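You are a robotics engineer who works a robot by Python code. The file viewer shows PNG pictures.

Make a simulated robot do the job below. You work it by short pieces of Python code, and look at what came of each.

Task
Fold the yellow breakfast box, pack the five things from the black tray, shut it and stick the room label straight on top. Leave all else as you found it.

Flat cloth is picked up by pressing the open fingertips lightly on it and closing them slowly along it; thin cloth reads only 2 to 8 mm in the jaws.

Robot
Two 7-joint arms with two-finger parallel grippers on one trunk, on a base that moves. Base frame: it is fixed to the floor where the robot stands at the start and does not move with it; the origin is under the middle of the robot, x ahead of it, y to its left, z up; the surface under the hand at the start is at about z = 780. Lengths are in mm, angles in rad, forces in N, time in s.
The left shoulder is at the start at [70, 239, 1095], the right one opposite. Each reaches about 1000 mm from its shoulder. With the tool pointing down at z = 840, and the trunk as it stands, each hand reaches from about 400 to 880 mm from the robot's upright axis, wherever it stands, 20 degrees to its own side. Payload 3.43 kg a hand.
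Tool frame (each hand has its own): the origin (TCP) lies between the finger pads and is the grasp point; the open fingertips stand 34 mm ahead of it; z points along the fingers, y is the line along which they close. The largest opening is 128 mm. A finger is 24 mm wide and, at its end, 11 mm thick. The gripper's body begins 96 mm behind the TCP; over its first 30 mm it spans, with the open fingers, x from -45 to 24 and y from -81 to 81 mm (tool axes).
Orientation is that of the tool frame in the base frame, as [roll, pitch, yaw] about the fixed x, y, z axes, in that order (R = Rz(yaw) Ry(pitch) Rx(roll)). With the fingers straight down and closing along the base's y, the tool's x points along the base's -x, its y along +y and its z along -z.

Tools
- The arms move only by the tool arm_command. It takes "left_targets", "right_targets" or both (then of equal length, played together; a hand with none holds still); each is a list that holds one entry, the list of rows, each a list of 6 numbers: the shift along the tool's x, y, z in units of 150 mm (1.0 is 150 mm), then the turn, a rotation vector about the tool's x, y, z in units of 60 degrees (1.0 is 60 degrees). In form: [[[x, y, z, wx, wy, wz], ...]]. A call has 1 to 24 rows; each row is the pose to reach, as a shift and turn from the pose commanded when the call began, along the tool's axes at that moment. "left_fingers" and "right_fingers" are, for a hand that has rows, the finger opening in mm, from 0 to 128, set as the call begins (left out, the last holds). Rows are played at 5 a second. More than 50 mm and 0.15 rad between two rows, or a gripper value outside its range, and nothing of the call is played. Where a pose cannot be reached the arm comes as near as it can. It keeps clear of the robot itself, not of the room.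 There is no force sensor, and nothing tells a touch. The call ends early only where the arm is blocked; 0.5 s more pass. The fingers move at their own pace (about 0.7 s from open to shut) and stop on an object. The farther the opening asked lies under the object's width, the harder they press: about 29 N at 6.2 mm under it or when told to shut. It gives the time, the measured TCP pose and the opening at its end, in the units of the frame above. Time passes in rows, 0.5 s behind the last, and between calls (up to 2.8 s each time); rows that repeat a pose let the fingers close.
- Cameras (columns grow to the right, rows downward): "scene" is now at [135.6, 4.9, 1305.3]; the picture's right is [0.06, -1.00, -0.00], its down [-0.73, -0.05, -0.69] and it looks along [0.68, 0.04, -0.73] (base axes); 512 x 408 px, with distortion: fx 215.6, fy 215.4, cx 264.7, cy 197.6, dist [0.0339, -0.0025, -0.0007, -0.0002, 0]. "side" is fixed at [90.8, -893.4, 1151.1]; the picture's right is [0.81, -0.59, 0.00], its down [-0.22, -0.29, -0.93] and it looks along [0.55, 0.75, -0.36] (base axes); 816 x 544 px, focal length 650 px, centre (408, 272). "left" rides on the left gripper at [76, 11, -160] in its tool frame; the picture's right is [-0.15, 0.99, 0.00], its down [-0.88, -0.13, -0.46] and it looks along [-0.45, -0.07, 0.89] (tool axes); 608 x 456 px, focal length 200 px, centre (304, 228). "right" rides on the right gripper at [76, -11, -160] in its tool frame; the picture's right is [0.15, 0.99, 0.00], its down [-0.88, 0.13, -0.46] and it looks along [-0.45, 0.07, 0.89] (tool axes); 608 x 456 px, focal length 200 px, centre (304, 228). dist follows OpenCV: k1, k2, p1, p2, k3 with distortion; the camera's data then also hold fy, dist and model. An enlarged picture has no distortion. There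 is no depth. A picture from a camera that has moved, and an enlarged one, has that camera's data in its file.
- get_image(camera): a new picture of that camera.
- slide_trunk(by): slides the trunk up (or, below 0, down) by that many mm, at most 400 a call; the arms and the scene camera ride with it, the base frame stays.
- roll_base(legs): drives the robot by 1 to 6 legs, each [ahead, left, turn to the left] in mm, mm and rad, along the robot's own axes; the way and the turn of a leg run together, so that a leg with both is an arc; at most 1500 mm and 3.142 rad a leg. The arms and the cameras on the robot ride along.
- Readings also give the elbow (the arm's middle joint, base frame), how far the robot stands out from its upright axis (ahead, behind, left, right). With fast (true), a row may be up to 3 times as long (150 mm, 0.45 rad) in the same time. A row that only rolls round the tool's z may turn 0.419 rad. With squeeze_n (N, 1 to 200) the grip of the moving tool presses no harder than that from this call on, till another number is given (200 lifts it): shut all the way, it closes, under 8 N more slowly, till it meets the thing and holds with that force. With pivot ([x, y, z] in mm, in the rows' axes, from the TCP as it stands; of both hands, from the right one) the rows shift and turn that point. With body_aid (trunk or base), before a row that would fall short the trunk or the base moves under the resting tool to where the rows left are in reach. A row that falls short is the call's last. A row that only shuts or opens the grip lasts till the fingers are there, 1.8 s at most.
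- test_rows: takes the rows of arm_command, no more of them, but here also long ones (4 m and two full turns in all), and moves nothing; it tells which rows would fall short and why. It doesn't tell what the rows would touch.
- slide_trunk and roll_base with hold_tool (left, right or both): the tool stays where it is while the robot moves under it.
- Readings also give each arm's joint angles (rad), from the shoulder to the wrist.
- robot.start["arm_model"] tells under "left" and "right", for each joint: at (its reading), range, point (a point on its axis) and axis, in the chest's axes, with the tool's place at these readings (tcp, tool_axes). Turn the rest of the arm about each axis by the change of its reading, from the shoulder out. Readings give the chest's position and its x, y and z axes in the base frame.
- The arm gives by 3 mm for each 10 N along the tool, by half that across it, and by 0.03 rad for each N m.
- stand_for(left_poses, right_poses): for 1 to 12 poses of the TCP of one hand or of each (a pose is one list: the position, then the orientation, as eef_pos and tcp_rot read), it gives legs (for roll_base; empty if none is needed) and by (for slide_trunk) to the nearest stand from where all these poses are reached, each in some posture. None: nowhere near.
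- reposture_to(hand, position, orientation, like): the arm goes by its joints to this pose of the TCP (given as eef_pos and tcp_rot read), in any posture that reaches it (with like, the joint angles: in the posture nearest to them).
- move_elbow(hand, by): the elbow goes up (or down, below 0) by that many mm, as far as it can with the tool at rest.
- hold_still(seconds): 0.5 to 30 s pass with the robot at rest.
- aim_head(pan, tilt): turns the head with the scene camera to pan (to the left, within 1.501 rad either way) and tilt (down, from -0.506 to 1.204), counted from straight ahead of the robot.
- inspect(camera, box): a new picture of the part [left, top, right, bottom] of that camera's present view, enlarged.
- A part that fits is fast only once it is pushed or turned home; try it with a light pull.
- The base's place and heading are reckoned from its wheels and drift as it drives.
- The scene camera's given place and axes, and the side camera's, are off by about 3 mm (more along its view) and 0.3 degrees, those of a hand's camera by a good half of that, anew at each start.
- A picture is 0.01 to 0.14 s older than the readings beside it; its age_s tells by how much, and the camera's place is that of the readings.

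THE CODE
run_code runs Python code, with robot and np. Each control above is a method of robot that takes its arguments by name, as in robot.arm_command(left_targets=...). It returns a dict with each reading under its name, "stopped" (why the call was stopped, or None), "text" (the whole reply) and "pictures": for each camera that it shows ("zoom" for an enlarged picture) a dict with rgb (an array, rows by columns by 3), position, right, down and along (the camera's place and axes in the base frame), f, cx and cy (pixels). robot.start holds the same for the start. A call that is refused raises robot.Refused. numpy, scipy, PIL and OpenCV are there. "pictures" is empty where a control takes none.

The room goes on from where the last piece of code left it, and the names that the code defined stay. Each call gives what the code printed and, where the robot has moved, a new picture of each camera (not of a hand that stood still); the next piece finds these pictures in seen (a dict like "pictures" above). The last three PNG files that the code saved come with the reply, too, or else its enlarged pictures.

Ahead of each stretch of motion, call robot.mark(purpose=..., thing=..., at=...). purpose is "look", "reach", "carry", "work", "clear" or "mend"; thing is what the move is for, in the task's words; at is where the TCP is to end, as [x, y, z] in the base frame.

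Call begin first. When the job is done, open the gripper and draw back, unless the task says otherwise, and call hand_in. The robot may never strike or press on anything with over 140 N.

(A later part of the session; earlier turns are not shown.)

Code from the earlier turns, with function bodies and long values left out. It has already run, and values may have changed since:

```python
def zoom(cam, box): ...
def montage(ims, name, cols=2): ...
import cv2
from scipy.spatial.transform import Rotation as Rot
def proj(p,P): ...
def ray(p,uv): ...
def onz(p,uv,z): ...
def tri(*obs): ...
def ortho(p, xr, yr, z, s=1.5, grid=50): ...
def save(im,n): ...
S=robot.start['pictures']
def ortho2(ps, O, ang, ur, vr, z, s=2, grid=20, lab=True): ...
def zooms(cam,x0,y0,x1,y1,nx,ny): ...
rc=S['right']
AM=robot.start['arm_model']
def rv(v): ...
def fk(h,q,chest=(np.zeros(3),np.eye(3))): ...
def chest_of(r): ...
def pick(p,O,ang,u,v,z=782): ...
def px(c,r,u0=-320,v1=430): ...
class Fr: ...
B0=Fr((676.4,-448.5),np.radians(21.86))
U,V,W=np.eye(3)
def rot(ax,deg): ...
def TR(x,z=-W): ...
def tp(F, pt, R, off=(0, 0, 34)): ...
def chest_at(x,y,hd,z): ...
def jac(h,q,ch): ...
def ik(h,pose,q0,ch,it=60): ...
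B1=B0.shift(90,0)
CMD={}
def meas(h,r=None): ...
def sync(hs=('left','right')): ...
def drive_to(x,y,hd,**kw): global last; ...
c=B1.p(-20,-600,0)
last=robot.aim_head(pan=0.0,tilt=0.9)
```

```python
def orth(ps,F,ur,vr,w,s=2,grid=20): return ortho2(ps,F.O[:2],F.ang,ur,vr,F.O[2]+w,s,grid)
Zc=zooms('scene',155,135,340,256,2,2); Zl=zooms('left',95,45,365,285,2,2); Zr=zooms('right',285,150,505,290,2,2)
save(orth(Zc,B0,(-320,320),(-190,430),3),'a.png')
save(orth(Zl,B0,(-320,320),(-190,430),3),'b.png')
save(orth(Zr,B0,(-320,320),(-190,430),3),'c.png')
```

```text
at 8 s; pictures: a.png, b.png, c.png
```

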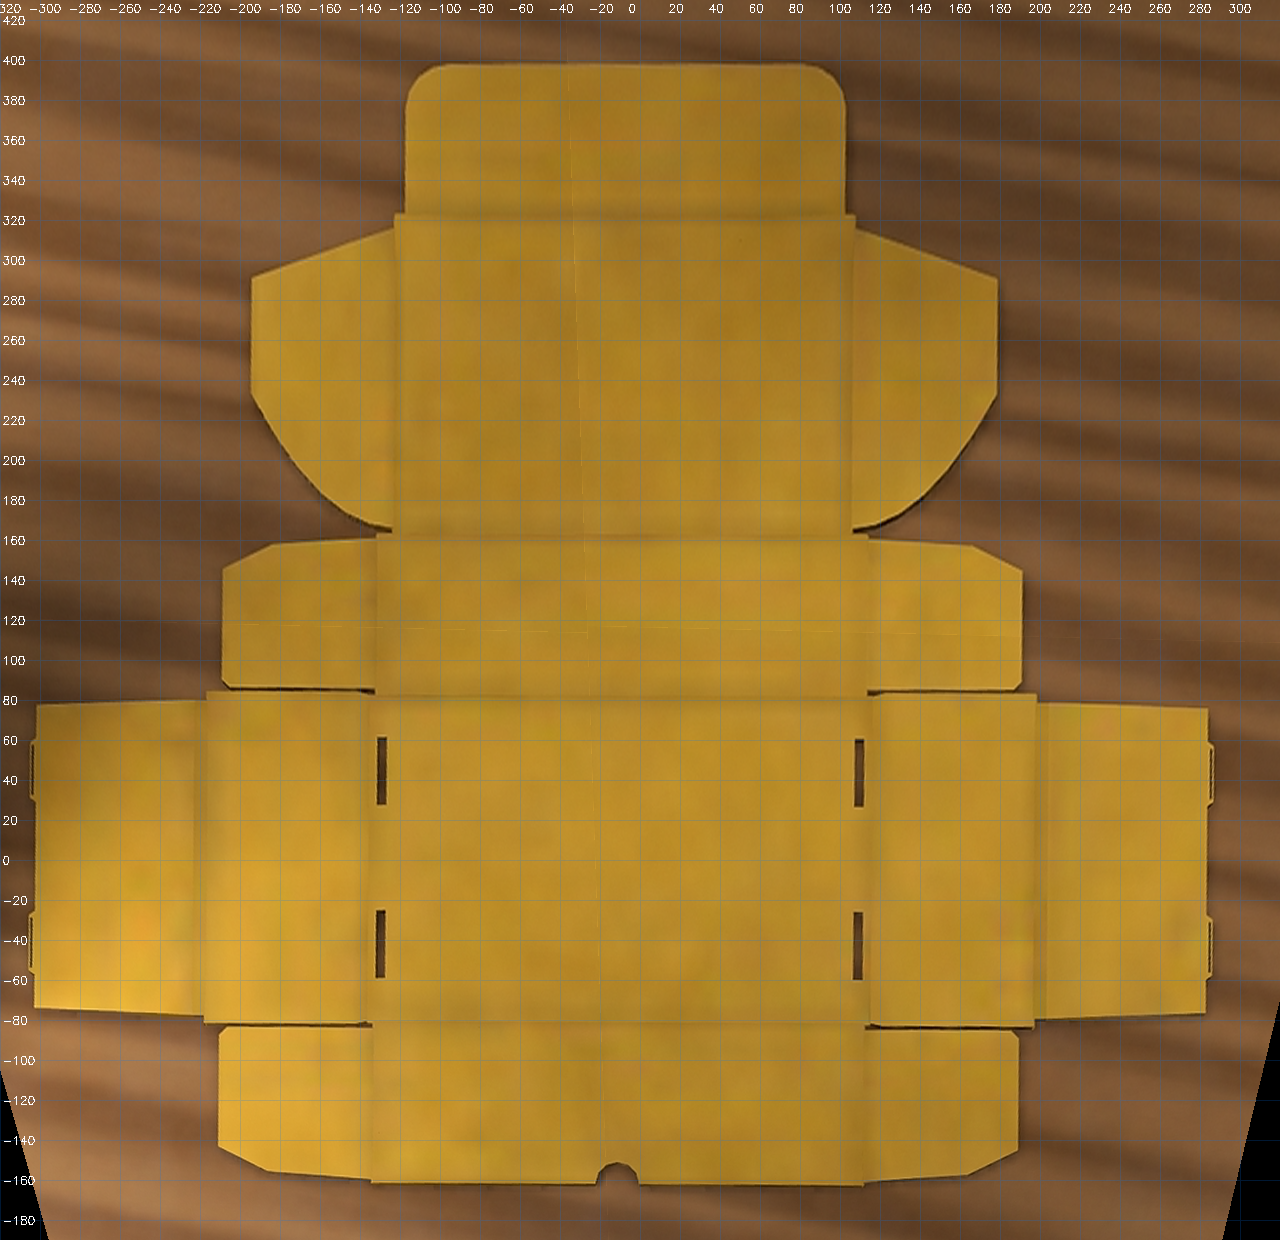

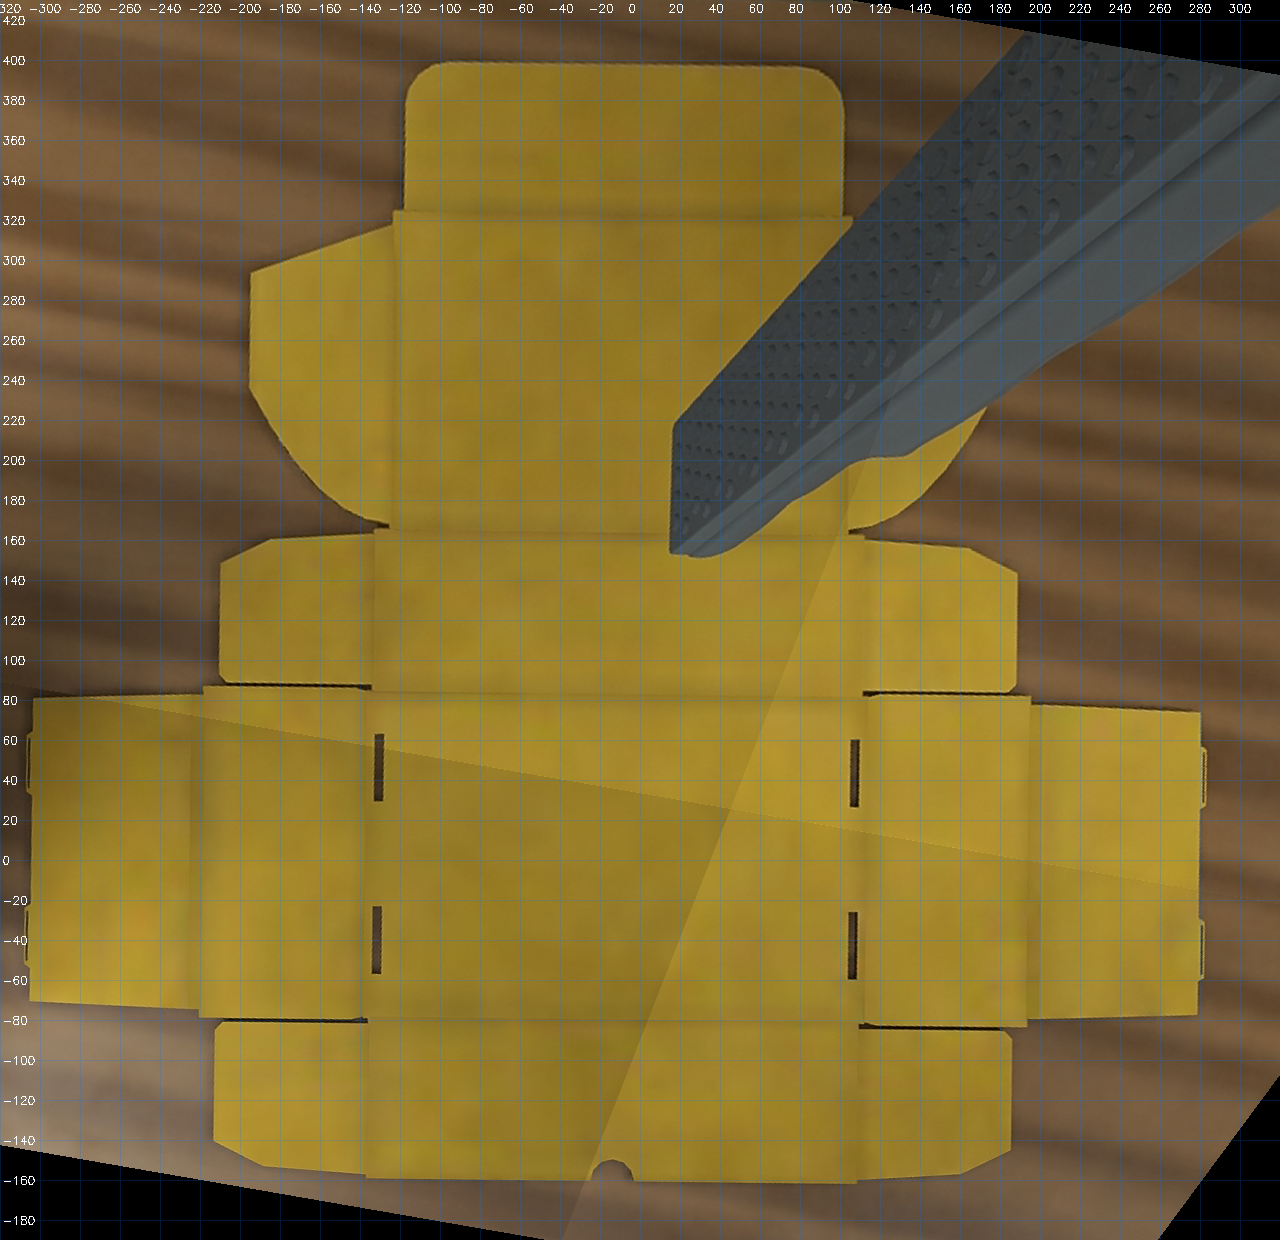

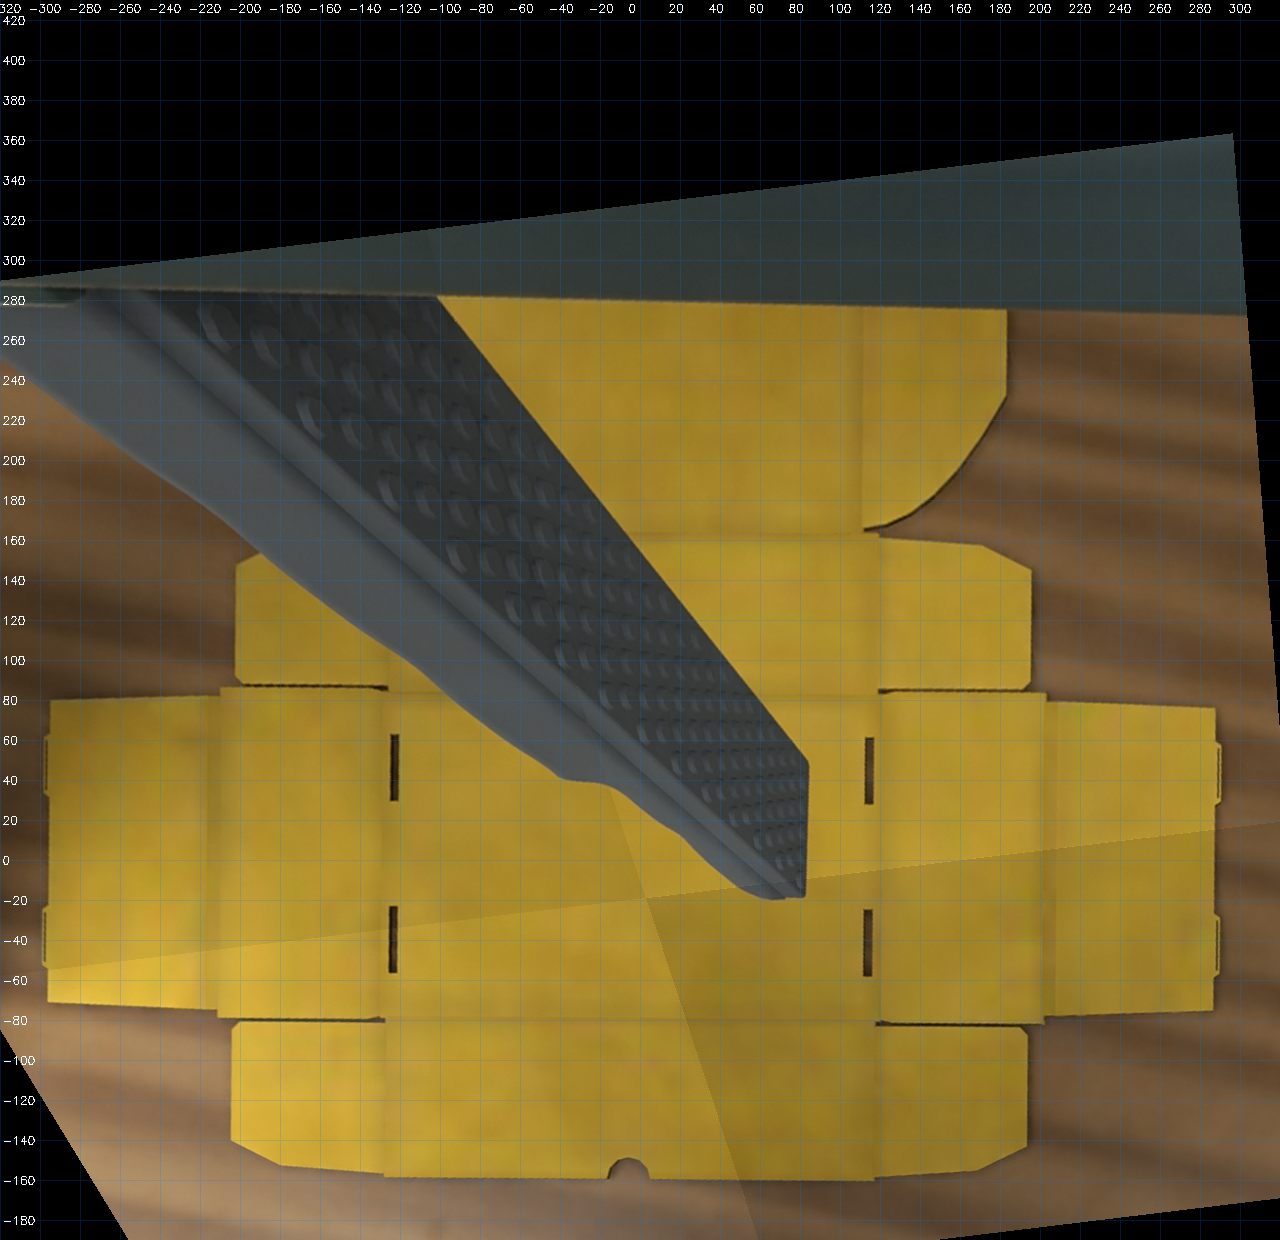

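```python
from scipy.spatial import cKDTree
from scipy.spatial.transform import Slerp
B0=B0.shift(-9.5,1.5,-0.35)
def mir(poly): return [(-u,v) for u,v in poly]
PAN={}  # name: (parent, hinge point, hinge axis (valley positive), polygon)
PAN['floor']=(None,None,None,[(-125,-82),(125,-82),(125,82),(-125,82)])
PAN['F']=('floor',(0,-82),(-1,0),[(-123,-82),(123,-82),(123,-162),(-123,-162)])
PAN['K']=('floor',(0,82),(1,0),[(-123,82),(123,82),(123,163),(-123,163)])
PAN['lid']=('K',(0,163),(1,0),[(-115,163),(115,163),(115,323),(-115,323)])
PAN['tuck']=('lid',(0,323),(1,0),[(-110,323),(110,323),(110,380),(104,393),(91,398),(-91,398),(-104,393),(-110,380)])
ear=[(123,84.5),(197,84.5),(200.5,88),(200.5,143.5),(176,156.5),(123,160)]
wing=[(115,165),(130,168.5),(146,178),(162,194),(175,212),(187,233),(187,290),(115,316)]
for sgn,n in ((1,'R'),(-1,'L')):
    f=lambda poly:[(sgn*u,v) for u,v in poly]
    PAN['eF'+n]=('F',(sgn*123,0),(0,-sgn),f([(u,-v) for u,v in ear]))
    PAN['eK'+n]=('K',(sgn*123,0),(0,-sgn),f(ear))
    PAN['w'+n]=('lid',(sgn*115,0),(0,-sgn),f(wing))
    PAN['o'+n]=('floor',(sgn*125.3,0),(0,-sgn),f([(125.3,-83),(207.7,-83),(207.7,83),(125.3,83)]))
    PAN['s'+n]=('o'+n,(sgn*207.7,0),(0,-sgn),f([(207.7,-79),(213.7,-79),(213.7,79),(207.7,79)]))
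    PAN['i'+n]=('s'+n,(sgn*213.7,0),(0,-sgn),f([(213.7,-79),(293,-76),(293,76),(213.7,79)]))
def ptf(name,A):
    par,hp,ax,_=PAN[name]
    if par is None: return np.eye(3),np.zeros(3)
    R0,t0=ptf(par,A); Ri=rot([ax[0],ax[1],0],A.get(name,0)); p=np.array([hp[0],hp[1],1.5])
    return R0@Ri, R0@(p-Ri@p)+t0
def ppt(name,A,u,v,w=1.5):
    R,t=ptf(name,A); return R@np.array([u,v,w],float)+t
def poly3(name,A,w=1.5):
    R,t=ptf(name,A); return np.array([[u,v,w] for u,v in PAN[name][3]])@R.T+t
def overlay(p,F,A,w=3,col=(255,0,255),names=None):
    im=p['rgb'].copy()
    for n in names or PAN:
        P=F.p(poly3(n,A,w)); P=np.vstack([P,P[:1]])
        Q=np.vstack([np.linspace(P[i],P[i+1],8) for i in range(len(P)-1)])
        ok=(Q-p['position'])@p['along']>20
        uv=proj(p,Q)-0.5
        for i in range(len(Q)-1):
            if ok[i] and ok[i+1] and np.abs(uv[i:i+2]).max()<5000: cv2.line(im,tuple((uv[i]*16).astype(int)),tuple((uv[i+1]*16).astype(int)),col,1,cv2.LINE_AA,4)
    return im
def boxpts(lo,hi,d):
    ax=[np.linspace(a,b,max(2,int(np.ceil((b-a)/d))+1)) for a,b in zip(lo,hi)]
    G=np.stack(np.meshgrid(*ax,indexing='ij'),-1).reshape(-1,3)
    m=np.any(np.isclose(G,lo)|np.isclose(G,hi),1); return G[m]
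def cyl(r,z0,z1): return np.array([[r*np.cos(a),r*np.sin(a),z] for z in np.arange(z0,z1+1,12) for a in np.linspace(0,6.283,22)])
_sph=np.random.default_rng(0).normal(size=(250,3)); _sph/=np.linalg.norm(_sph,axis=1)[:,None]
def handpts(h,o,part='all'):
    f=np.vstack([boxpts((-12,o/2,-6),(12,o/2+11,34),4),boxpts((-12,o/2,-96),(12,o/2+18,-6),6)])
    fa,fb=f,f*[1,-1,1]
    cy=11 if h=='left' else -11
    body=np.vstack([boxpts((-45,-81,-126),(24,81,-96),10),boxpts((-45,-72,-160),(32,72,-126),12),cyl(43,-205,-160),_sph*58+[0,0,-236],boxpts((55,cy-26,-195),(106,cy+26,-148),10)])
    return {'all':np.vstack([fa,fb,body]),'f+':fa,'f-':fb,'body':body,'fingers':np.vstack([fa,fb])}[part]
def wpts(h,pose,o,part='all'): return handpts(h,o,part)@pose[1].T+pose[0]
def polydist(X,poly):
    n=np.cross(poly[1]-poly[0],poly[2]-poly[1]); n/=np.linalg.norm(n)
    d=(X-poly[0])@n; inside=np.ones(len(X),bool); best=np.full(len(X),1e9)
    for i in range(len(poly)):
        a,b=poly[i],poly[(i+1)%len(poly)]; e=b-a
        inside&=(X-a)@np.cross(n,e)>=0
        t=np.clip((X-a)@e/(e@e),0,1); best=np.minimum(best,np.linalg.norm(X-a-t[:,None]*e,axis=1))
    return np.where(inside,np.abs(d),best)
def boxclear(h,pose,o,F,A,part='all',lim=12):
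    X=F.inv(wpts(h,pose,o,part)); out={}
    for n in PAN:
        d=polydist(X,poly3(n,A)).min()-1.5
        if d<lim: out[n]=round(float(d),1)
    if X[:,2].min()<lim: out['table']=round(float(X[:,2].min()),1)
    return out
SIGN=np.array([[554,-134,1042],[408,-167,785],[316,246,783],[463,285,1042]],float)+B0.R@np.array([-9.5,1.5,0])
def armpts(ps):
    return np.vstack([np.linspace(ps[1],ps[3],12),np.linspace(ps[3],ps[4],4),np.linspace(ps[4],ps[5],8)])
def check(paths,ops,verbose=True):
    n=max(len(p) for p in paths.values()); ch=chest_of(last)
    q={h:np.array(last[h+'_joint angles']) for h in ('left','right')}; worst={'hh':1e9,'arm':1e9,'sign':1e9,'ik':0}
    for k in range(n):
        X={};Ap={}
        for h in q:
            pose=paths[h][min(k,len(paths[h])-1)] if h in paths else CMD[h]
            q[h],e,ps=ik(h,pose,q[h],ch,25); worst['ik']=max(worst['ik'],e)
            X[h]=wpts(h,pose,ops.get(h) if ops.get(h) is not None else last[h+'_opening']); Ap[h]=armpts(ps)
            worst['sign']=min(worst['sign'],polydist(X[h],SIGN).min(),polydist(Ap[h],SIGN).min()-52)
        T=cKDTree(X['left']); worst['hh']=min(worst['hh'],T.query(X['right'])[0].min())
        worst['arm']=min(worst['arm'],T.query(Ap['right'])[0].min()-50,cKDTree(X['right']).query(Ap['left'])[0].min()-50)
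    if verbose: print('check',n,'rows',{a:round(float(b),1) for a,b in worst.items()},q)
    return worst
def rang(R0,R1): return np.linalg.norm(Rot.from_matrix(R0.T@R1).as_rotvec())
def lerp(a,b,t): return (a[0]+(b[0]-a[0])*t,a[1]@rv(Rot.from_matrix(a[1].T@b[1]).as_rotvec()*t))
def cost(a,b,mm,rad):
    w=Rot.from_matrix(a[1].T@b[1]).as_rotvec()
    return max(np.linalg.norm(b[0]-a[0])/mm,np.linalg.norm(w)/rad)
def path(start,wps,mm=42,rad=0.14,n=None,blend=0.0):
    # wps: poses, or (pose, mm per row on the way to it); corners are rounded by blend rows
    P=[start];T=[0.]
    for w in wps:
        s=mm
        if isinstance(w[0],tuple): w,s=w
        T.append(T[-1]+max(cost(P[-1],w,s,rad),1e-6)); P.append(w)
    N=max(1,int(np.ceil(T[-1]-1e-6))); N=max(N,n or 0)
    def at(t):
        t=min(max(t,0),T[-1]); i=min(np.searchsorted(T,t,'right')-1,len(P)-2); return lerp(P[i],P[i+1],(t-T[i])/(T[i+1]-T[i]))
    out=[]
    for t in np.arange(1,N+1)*T[-1]/N:
        b=min(blend,t,T[-1]-t); out.append(at(t) if b<1e-3 else lerp(lerp(at(t-b),at(t+b),0.5),at(t),0.4))
    return out
def torows(h,poses):
    P0,R0=CMD[h]
    return [[[float(x) for x in np.r_[R0.T@(P-P0)/150,Rot.from_matrix(R0.T@R).as_rotvec()/(np.pi/3)]] for P,R in poses]]
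def report(F,hs=('left','right')):
    for h in hs:
        P,R=meas(h); Pc,Rc=CMD[h]
        print(h,'tip',F.inv(P+R[:,2]*34).round(1),'meas-cmd',(F.R.T@(P-Pc)).round(1),'rot',np.degrees(F.R.T@Rot.from_matrix(R@Rc.T).as_rotvec()).round(1),'open',last[h+'_opening'],'q',last[h+'_joint angles'],'elbow',F.inv(last[h+'_elbow']).round())
def play(left=None,right=None,lf=None,rf=None,F=None,**kw):
    global last
    paths={h:list(p) for h,p in (('left',left),('right',right)) if p}
    n=max(len(p) for p in paths.values())
    for p in paths.values(): p+= [p[-1]]*(n-len(p))
    nc=int(np.ceil(n/24)); cuts=np.linspace(0,n,nc+1).round().astype(int)
    for a,b in zip(cuts[:-1],cuts[1:]):
        args=dict(kw)
        for h,p in paths.items():
            args[h+'_targets']=torows(h,p[a:b]); f=lf if h=='left' else rf
            if f is not None and a==0: args[h+'_fingers']=float(f)
        last=robot.arm_command(**args)
        if last['stopped']:
            print('STOPPED',last['stopped'],last['text']); sync(paths.keys()); report(F or B); return False
        for h,p in paths.items(): CMD[h]=p[b-1]
    print('t',last['time_s'],[l for l in last['text'].split('\n') if ':' not in l[:32] and not l.startswith('at ')]); report(F or B,paths.keys()); return True
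def mark(purpose,thing,pose): robot.mark(purpose=purpose,thing=thing,at=[float(x) for x in pose[0]])
sync(); B=B0; A={}
BOX='yellow breakfast box'
Rh=rot(V,-35)@TR(-U)
print(Rh)
holdoff=(12,0,34)
hov=tp(B,(-20,0,25),Rh,holdoff)
print(B.inv(wpts('left',hov,100,'fingers'))[:,2].min())
pl=path(CMD['left'],[tp(B,(-70,0,130),rot(V,-28)@rot(W,10)@TR(-U),holdoff),hov],blend=2)
Rl=rot(U,4)@TR(-U); print(Rl)
pr=path(CMD['right'],[tp(B,(130,-160,70),Rl)],n=len(pl))
check({'left':pl,'right':pr},{'left':100,'right':40})
print(robot.test_rows(left_targets=torows('left',pl),right_targets=torows('right',pr))['text'])
save(overlay(zoom('scene',[155,120,340,266]),B,A),'a.png')
```

```text
[[-0.82  0.    0.57]
 [ 0.    1.    0.  ]
 [-0.57  0.   -0.82]]
25.0
[[-1.    0.    0.  ]
 [ 0.    1.    0.07]
 [ 0.    0.07 -1.  ]]
check 14 rows {'hh': 133.8, 'arm': 196.3, 'sign': 41.1, 'ik': 0.0} {'left': array([ 0.89,  0.64, -1.09,  1.67,  1.44, -1.17, -0.74]), 'right': array([ 1.13,  0.47, -1.44,  2.21, -2.01,  1.75,  0.08])}
every row is in reach
at 8 s; pictures: scene, side, a.png
```

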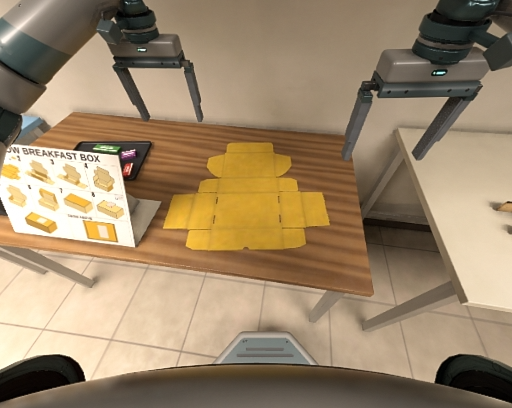

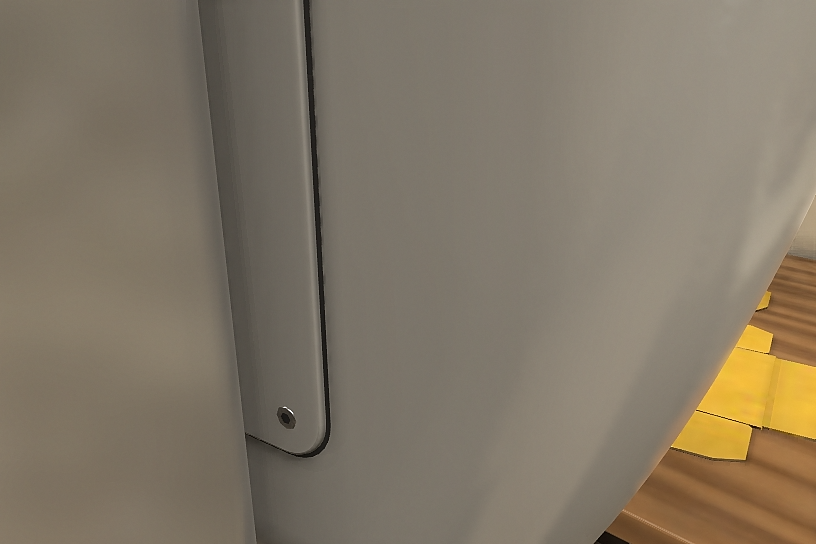

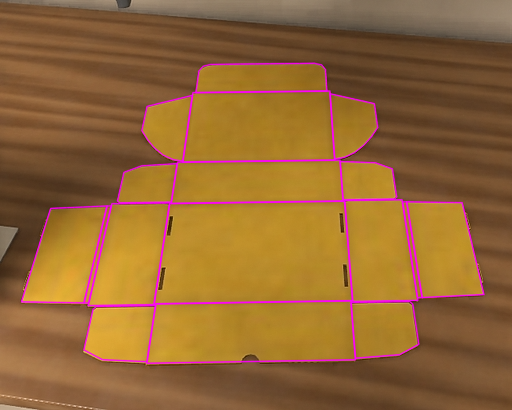

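```python
hov=tp(B,(20,27,15),Rh,holdoff)
pl=path(CMD['left'],[tp(B,(-30,27,140),rot(V,-26)@rot(W,10)@TR(-U),holdoff),hov],blend=2)
pr=path(CMD['right'],[tp(B,(170,-160,70),Rl)],n=len(pl))
check({'left':pl,'right':pr},{'left':70,'right':50})
mark('reach',BOX,hov)
play(pl,pr,70,50)
```

```text
check 14 rows {'hh': 155.4, 'arm': 214.6, 'sign': 43.7, 'ik': 0.0} {'left': array([ 0.92,  0.53, -1.11,  1.55,  1.42, -1.17, -0.75]), 'right': array([ 1.11,  0.57, -1.41,  2.26, -2.01,  1.73,  0.02])}
t 12.2 ["left joints allow a turn about the tool's z of: [2.269, -3.84]", "right joints allow a turn about the tool's z of: [3.142, -3.491]"]
left tip [24.7 27.7 21.5] meas-cmd [-5.   0.7 -0.3] rot [-0.   0.3 -0. ] open 70.0 q [0.97, 0.559, -1.199, 1.564, 1.459, -1.112, -0.737] elbow [-379. -201.  254.]
right tip [ 169.9 -162.2   72.1] meas-cmd [-0.  -2.2  2.1] rot [-0.1  0.2  0.4] open 49.9 q [1.26, 0.581, -1.587, 2.279, -1.962, 1.602, 0.098] elbow [ 510. -182.  344.]
at 12 s; pictures: scene, right, left, side
```

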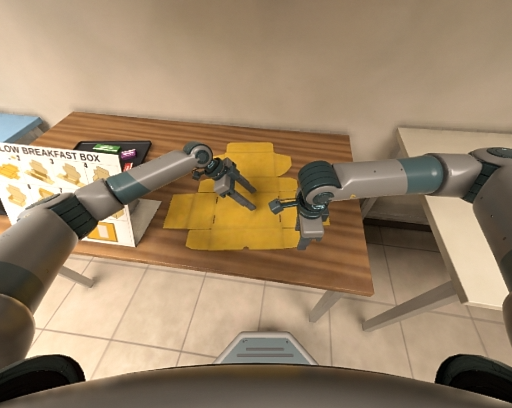

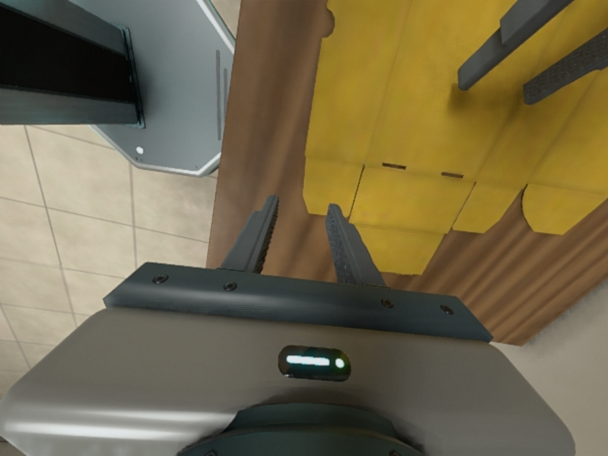

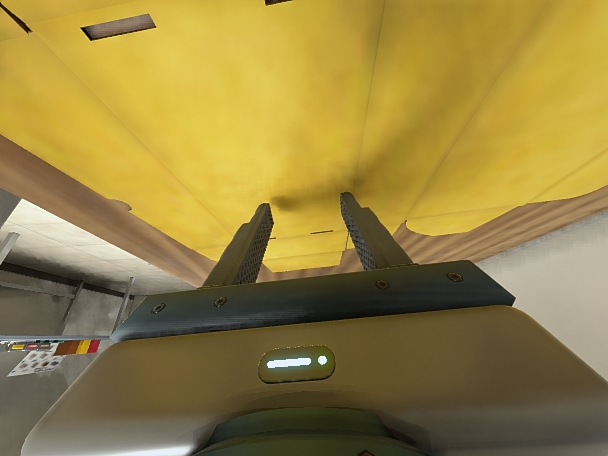

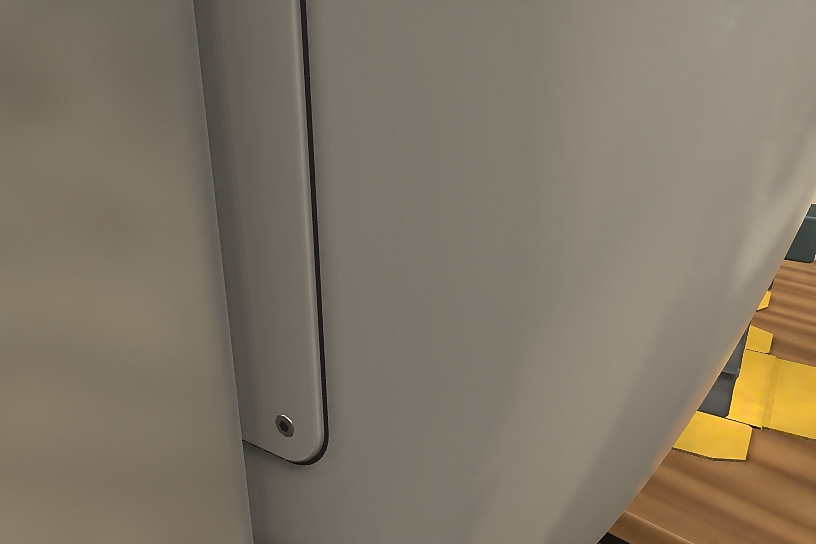

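```python
r=robot.get_image(camera='left'); print(r.keys()); print(r['text'])
print(last['text'])
def camtool(h,p):
    # tool pose from the camera's given pose
    s=S[h]; P0,R0=meas(h,robot.start); C0=np.stack([s['right'],s['down'],s['along']],1); C=np.stack([p['right'],p['down'],p['along']],1)
    R=C@C0.T@R0; R=Rot.from_matrix(R).as_matrix()
    return p['position']-R@(R0.T@(s['position']-P0)),R
for h in ('left','right'):
    P,R=camtool(h,seen[h]); print(h,B.R.T@(P-CMD[h][0]))
save(orth(zooms('right',290,0,608,290,2,2),B,(-20,320),(-190,200),3,3),'a.png')
save(orth([seen['left']],B,(-140,140),(-190,200),3,3),'b.png')
```

```text
dict_keys(['stopped', 'text', 'taken', 'pictures'])
taken
time_s: 12.2
left_eef_pos: [702.0, -433.9, 830.4]
left_tcp_rot: [-3.141, 0.606, 1.946]
left_opening: 70.0
left_joint angles: [0.97, 0.559, -1.199, 1.564, 1.459, -1.112, -0.737]
left_elbow: [348.4, -160.2, 1034.8]
right_eef_pos: [583.5, -657.6, 887.0]
right_tcp_rot: [3.073, -0.003, 1.953]
right_opening: 49.9
right_joint angles: [1.26, 0.581, -1.587, 2.279, -1.962, 1.602, 0.098]
right_elbow: [692.2, -979.8, 1125.4]
left joints allow a turn about the tool's z of: [2.269, -3.84]
right joints allow a turn about the tool's z of: [3.142, -3.491]
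trunk travel left (down, up): [-722.0, 218.0]
robot x, y, heading: [138.4, -702.5, 0.353]
stands out: [692.0, 299.0, 525.0, 514.0]
chest position: [140.1, -706.8, 1239.7]
chest axes: [[0.9372, 0.3487, -0.0042], [-0.3487, 0.9372, -0.0001], [0.0039, 0.0016, 1.0]]
head pan, tilt: [0.002, 0.899]
left [-5.2   0.66 -1.91]
right [ 1.43 -2.46  0.91]
at 12 s; pictures: a.png, b.png
```

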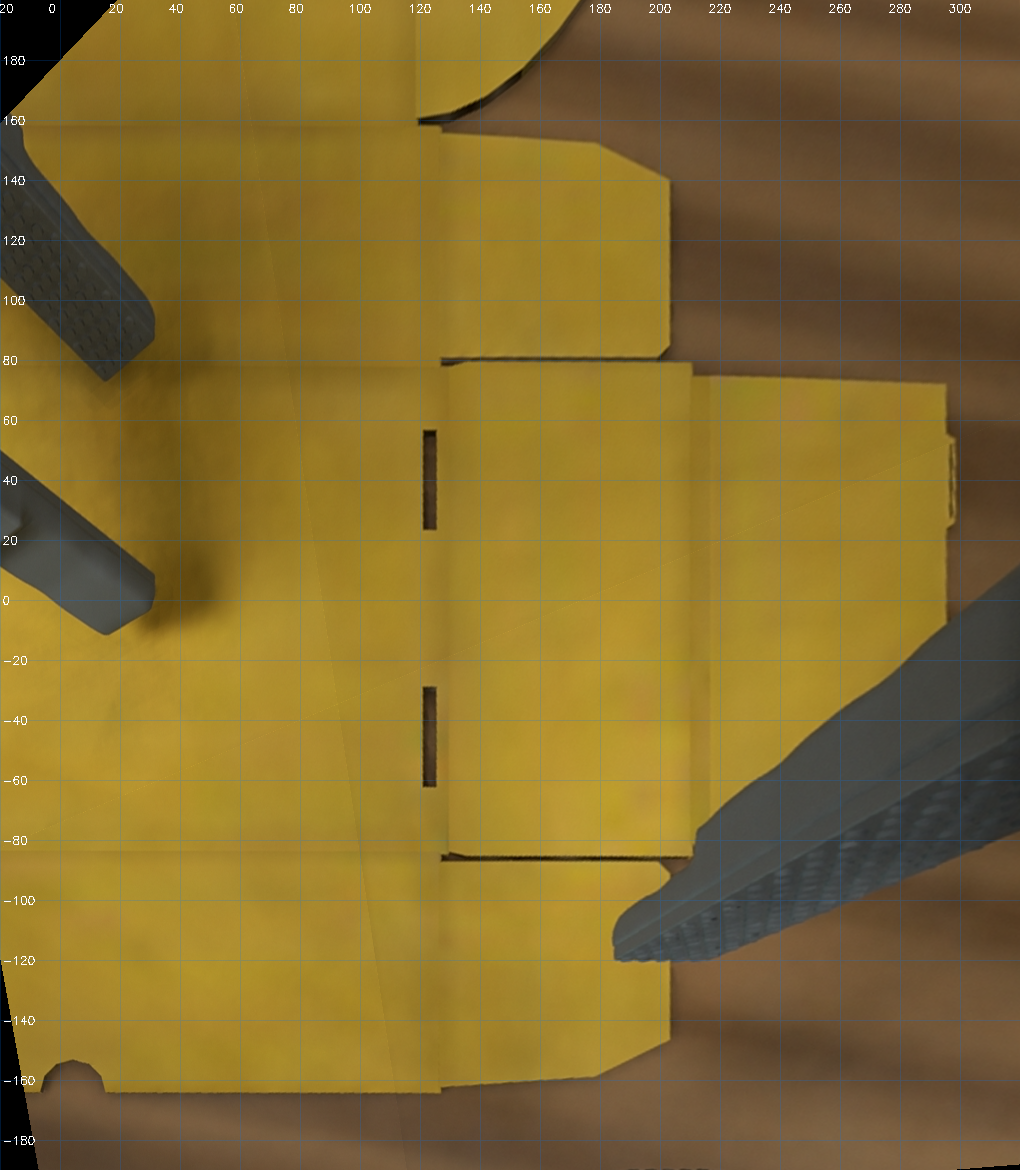

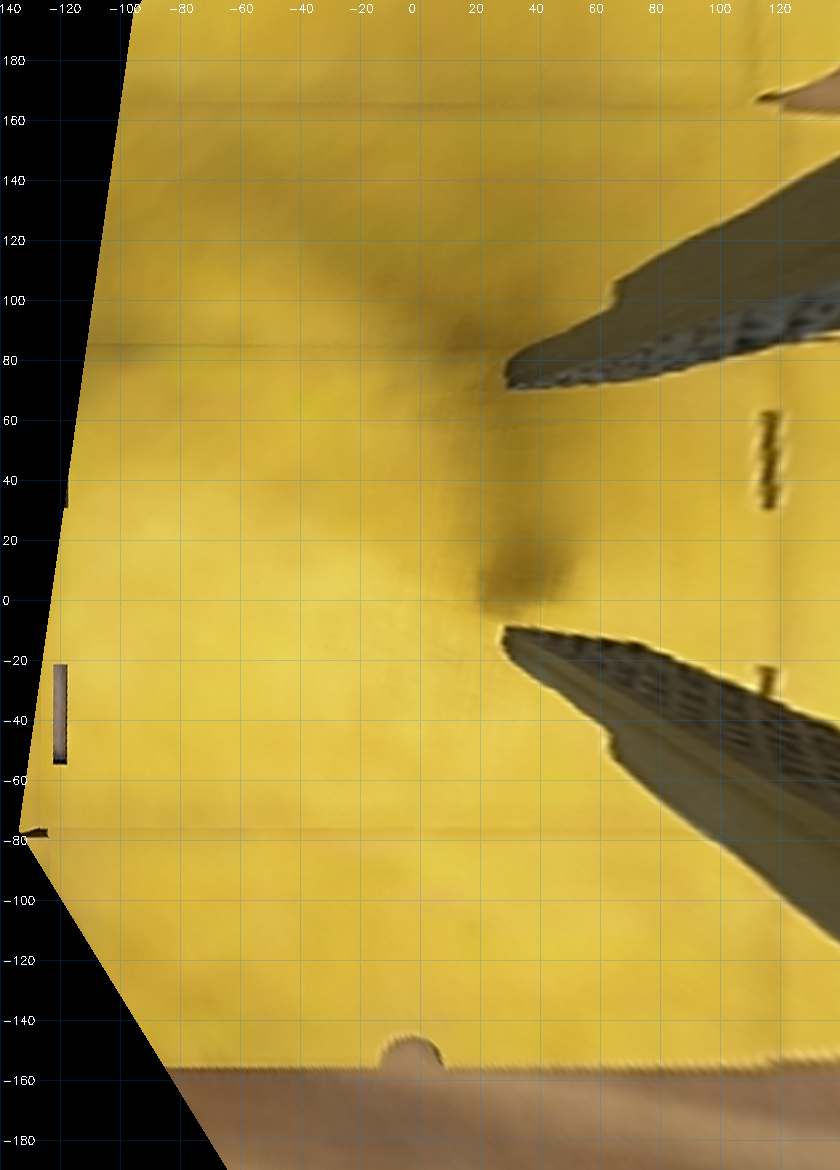

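```python
def tipview(h,half=14):
    o=last[h+'_opening']; P,R=meas(h); p=robot.get_image(camera=h)['pictures'][h]; ims=[];zs=[]
    for sg in (-1,1):
        c=proj(p,P+R@np.array([6,sg*(o/2+3),30])); b=[int(c[0]-32),int(c[1]-24),int(c[0]+32),int(c[1]+24)]
        z=zoom(h,b); im=z['rgb'].copy()
        for t in [(12,sg*o/2,34),(-12,sg*o/2,34),(12,sg*(o/2+11),34),(12,sg*o/2,-6),(-12,sg*o/2,-6)]:
            uv=proj(z,P+R@np.array(t)); cv2.circle(im,tuple((uv*16).astype(int)),48,(255,0,0),1,cv2.LINE_AA,4); print(h,t,uv.round(1))
        ims.append(im); zs.append(z)
    return ims,zs
a,za=tipview('left'); b,zb=tipview('right')
montage(a+b,'a.png')
print(za[0]['f'])
```

```text
left (12, -35.0, 34) [326.6 167.4]
left (-12, -35.0, 34) [375.8 366.3]
left (12, -46.0, 34) [226.5 181.6]
left (12, -35.0, -6) [251.8 326.3]
left (-12, -35.0, -6) [315.3 555.3]
left (12, 35.0, 34) [268.2 169.6]
left (-12, 35.0, 34) [284.7 377.6]
left (12, 46.0, 34) [373.7 154.6]
left (12, 35.0, -6) [334.1 312.6]
left (-12, 35.0, -6) [349.9 554.3]
right (12, -24.95, 34) [351.  171.4]
right (-12, -24.95, 34) [330.3 378.8]
right (12, -35.95, 34) [246.4 156.7]
right (12, -24.95, -6) [305.9 312. ]
right (-12, -24.95, -6) [283.8 552.8]
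right (12, 24.95, 34) [284.3 160.9]
right (-12, 24.95, 34) [240.5 361.7]
right (12, 35.95, 34) [384.8 175. ]
right (12, 24.95, -6) [338.9 312.5]
right (-12, 24.95, -6) [283.  544.3]
1901.0
at 12 s; pictures: a.png
```

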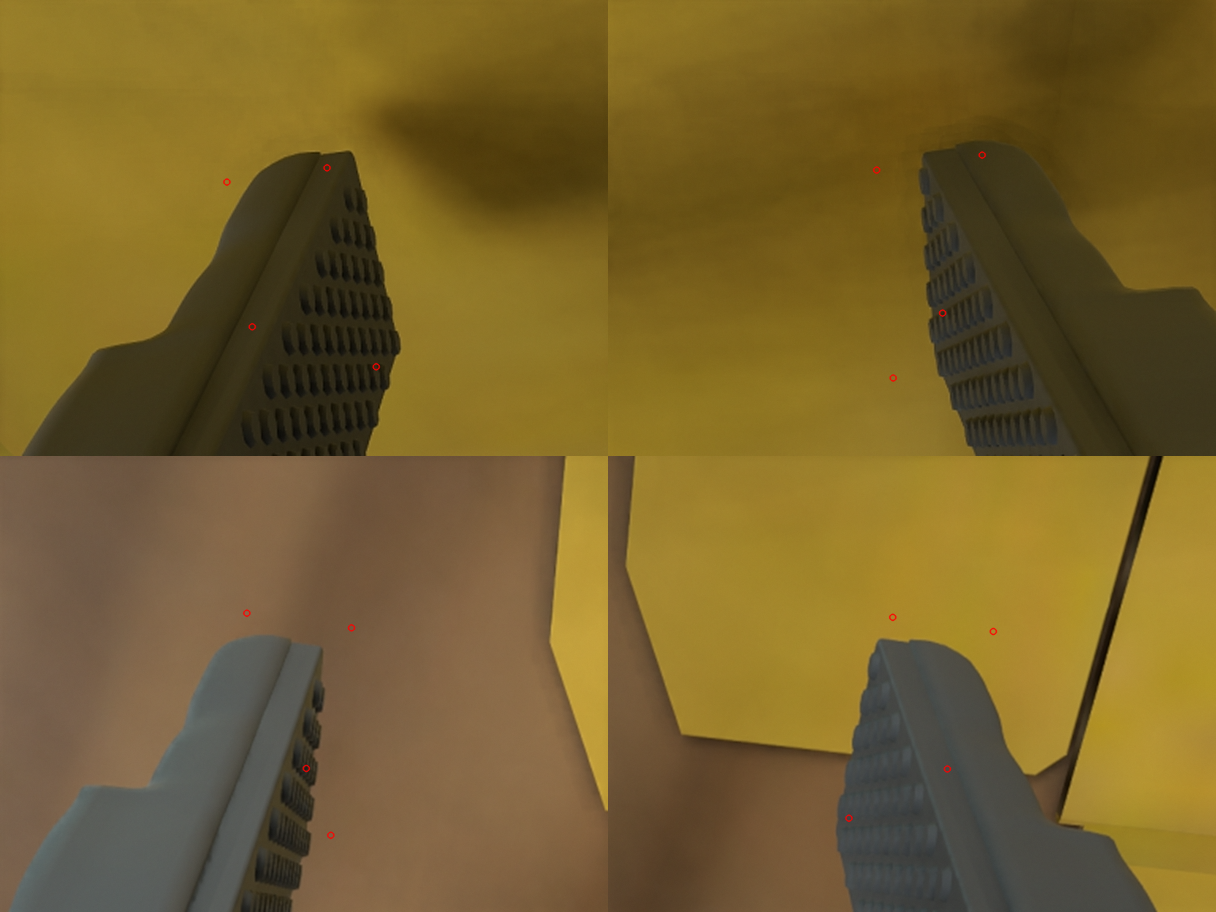

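```python
CORR={}
for h,(a,b) in (('left',(-3.9,1.7)),('right',(2.3,-2.2))):
    R0=meas(h,robot.start)[1]; CORR[h]=R0.T@(a*S[h]['right']+b*S[h]['down'])
def fix(cam,p):
    p=dict(p)
    if cam in CORR: p['position']=p['position']+meas(cam)[1]@CORR[cam]
    return p
def zoom(cam,box):
    W_,H_={'scene':(512,408),'side':(816,544)}.get(cam,(608,456))
    box=[int(max(0,box[0])),int(max(0,box[1])),int(min(W_,box[2])),int(min(H_,box[3]))]
    return fix(cam,robot.inspect(camera=cam,box=box)['pictures']['zoom'])
def pic(cam): return fix(cam,robot.get_image(camera=cam)['pictures'][cam])
def resync(hs=('left','right'),k=0.5):
    for h in hs:
        m=meas(h); CMD[h]=(m[0],lerp(CMD[h],m,k)[1])
resync()
hold=tp(B,(20,27,-1.5),Rh,holdoff)
mark('reach',BOX,hold)
play(path(CMD['left'],[hold],mm=9))
```

```text
t 13.0 ["left joints allow a turn about the tool's z of: [2.094, -3.84]"]
left tip [30.4 27.8  9.8] meas-cmd [0.7 0.8 4.5] rot [0.  0.3 0. ] open 70.1 q [0.956, 0.545, -1.204, 1.546, 1.445, -1.098, -0.742] elbow [-375. -203.  250.]
at 13 s; pictures: scene, left, side
```

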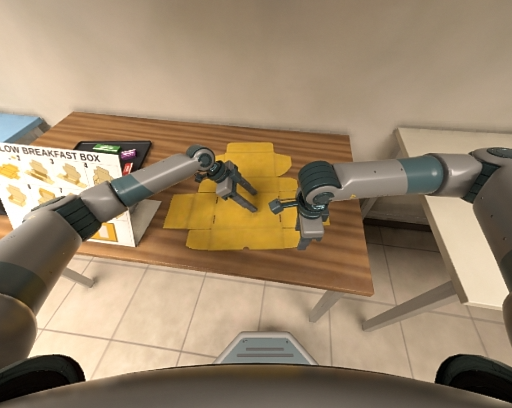

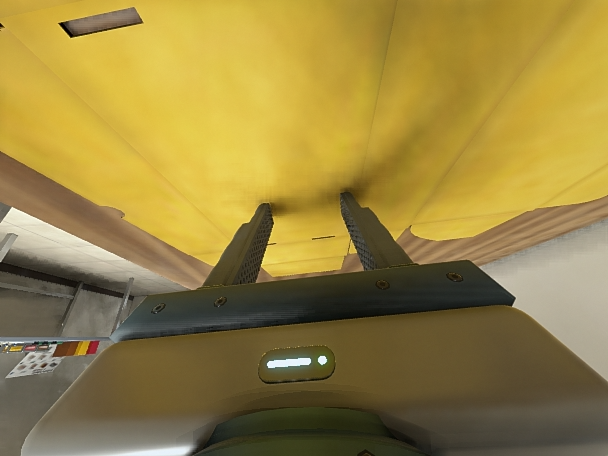

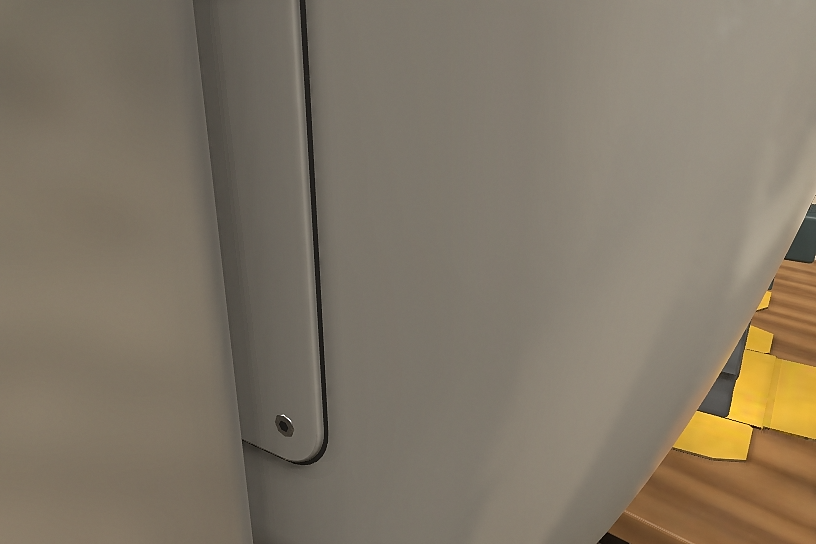

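```python
B1=B.shift(80,0)
hold=tp(B1,(20,27,-1.0),Rh,holdoff)
mark('carry',BOX,hold)
play(path(CMD['left'],[hold],mm=16))
B=B1
save(orth(zooms('right',290,0,608,290,2,2),B,(-100,260),(-190,200),3,3),'a.png')
save(overlay(zoom('scene',[175,120,360,266]),B,A),'b.png')
```

```text
t 14.7 ["left joints allow a turn about the tool's z of: [2.269, -4.189]"]
left tip [112.2  25.6   7.3] meas-cmd [ 2.3 -1.4  1.4] rot [ 0.  -0.1  0.1] open 70.1 q [0.97, 0.393, -1.229, 1.494, 1.363, -1.091, -0.637] elbow [-315. -183.  238.]
at 15 s; pictures: scene, left, side, a.png, b.png
```

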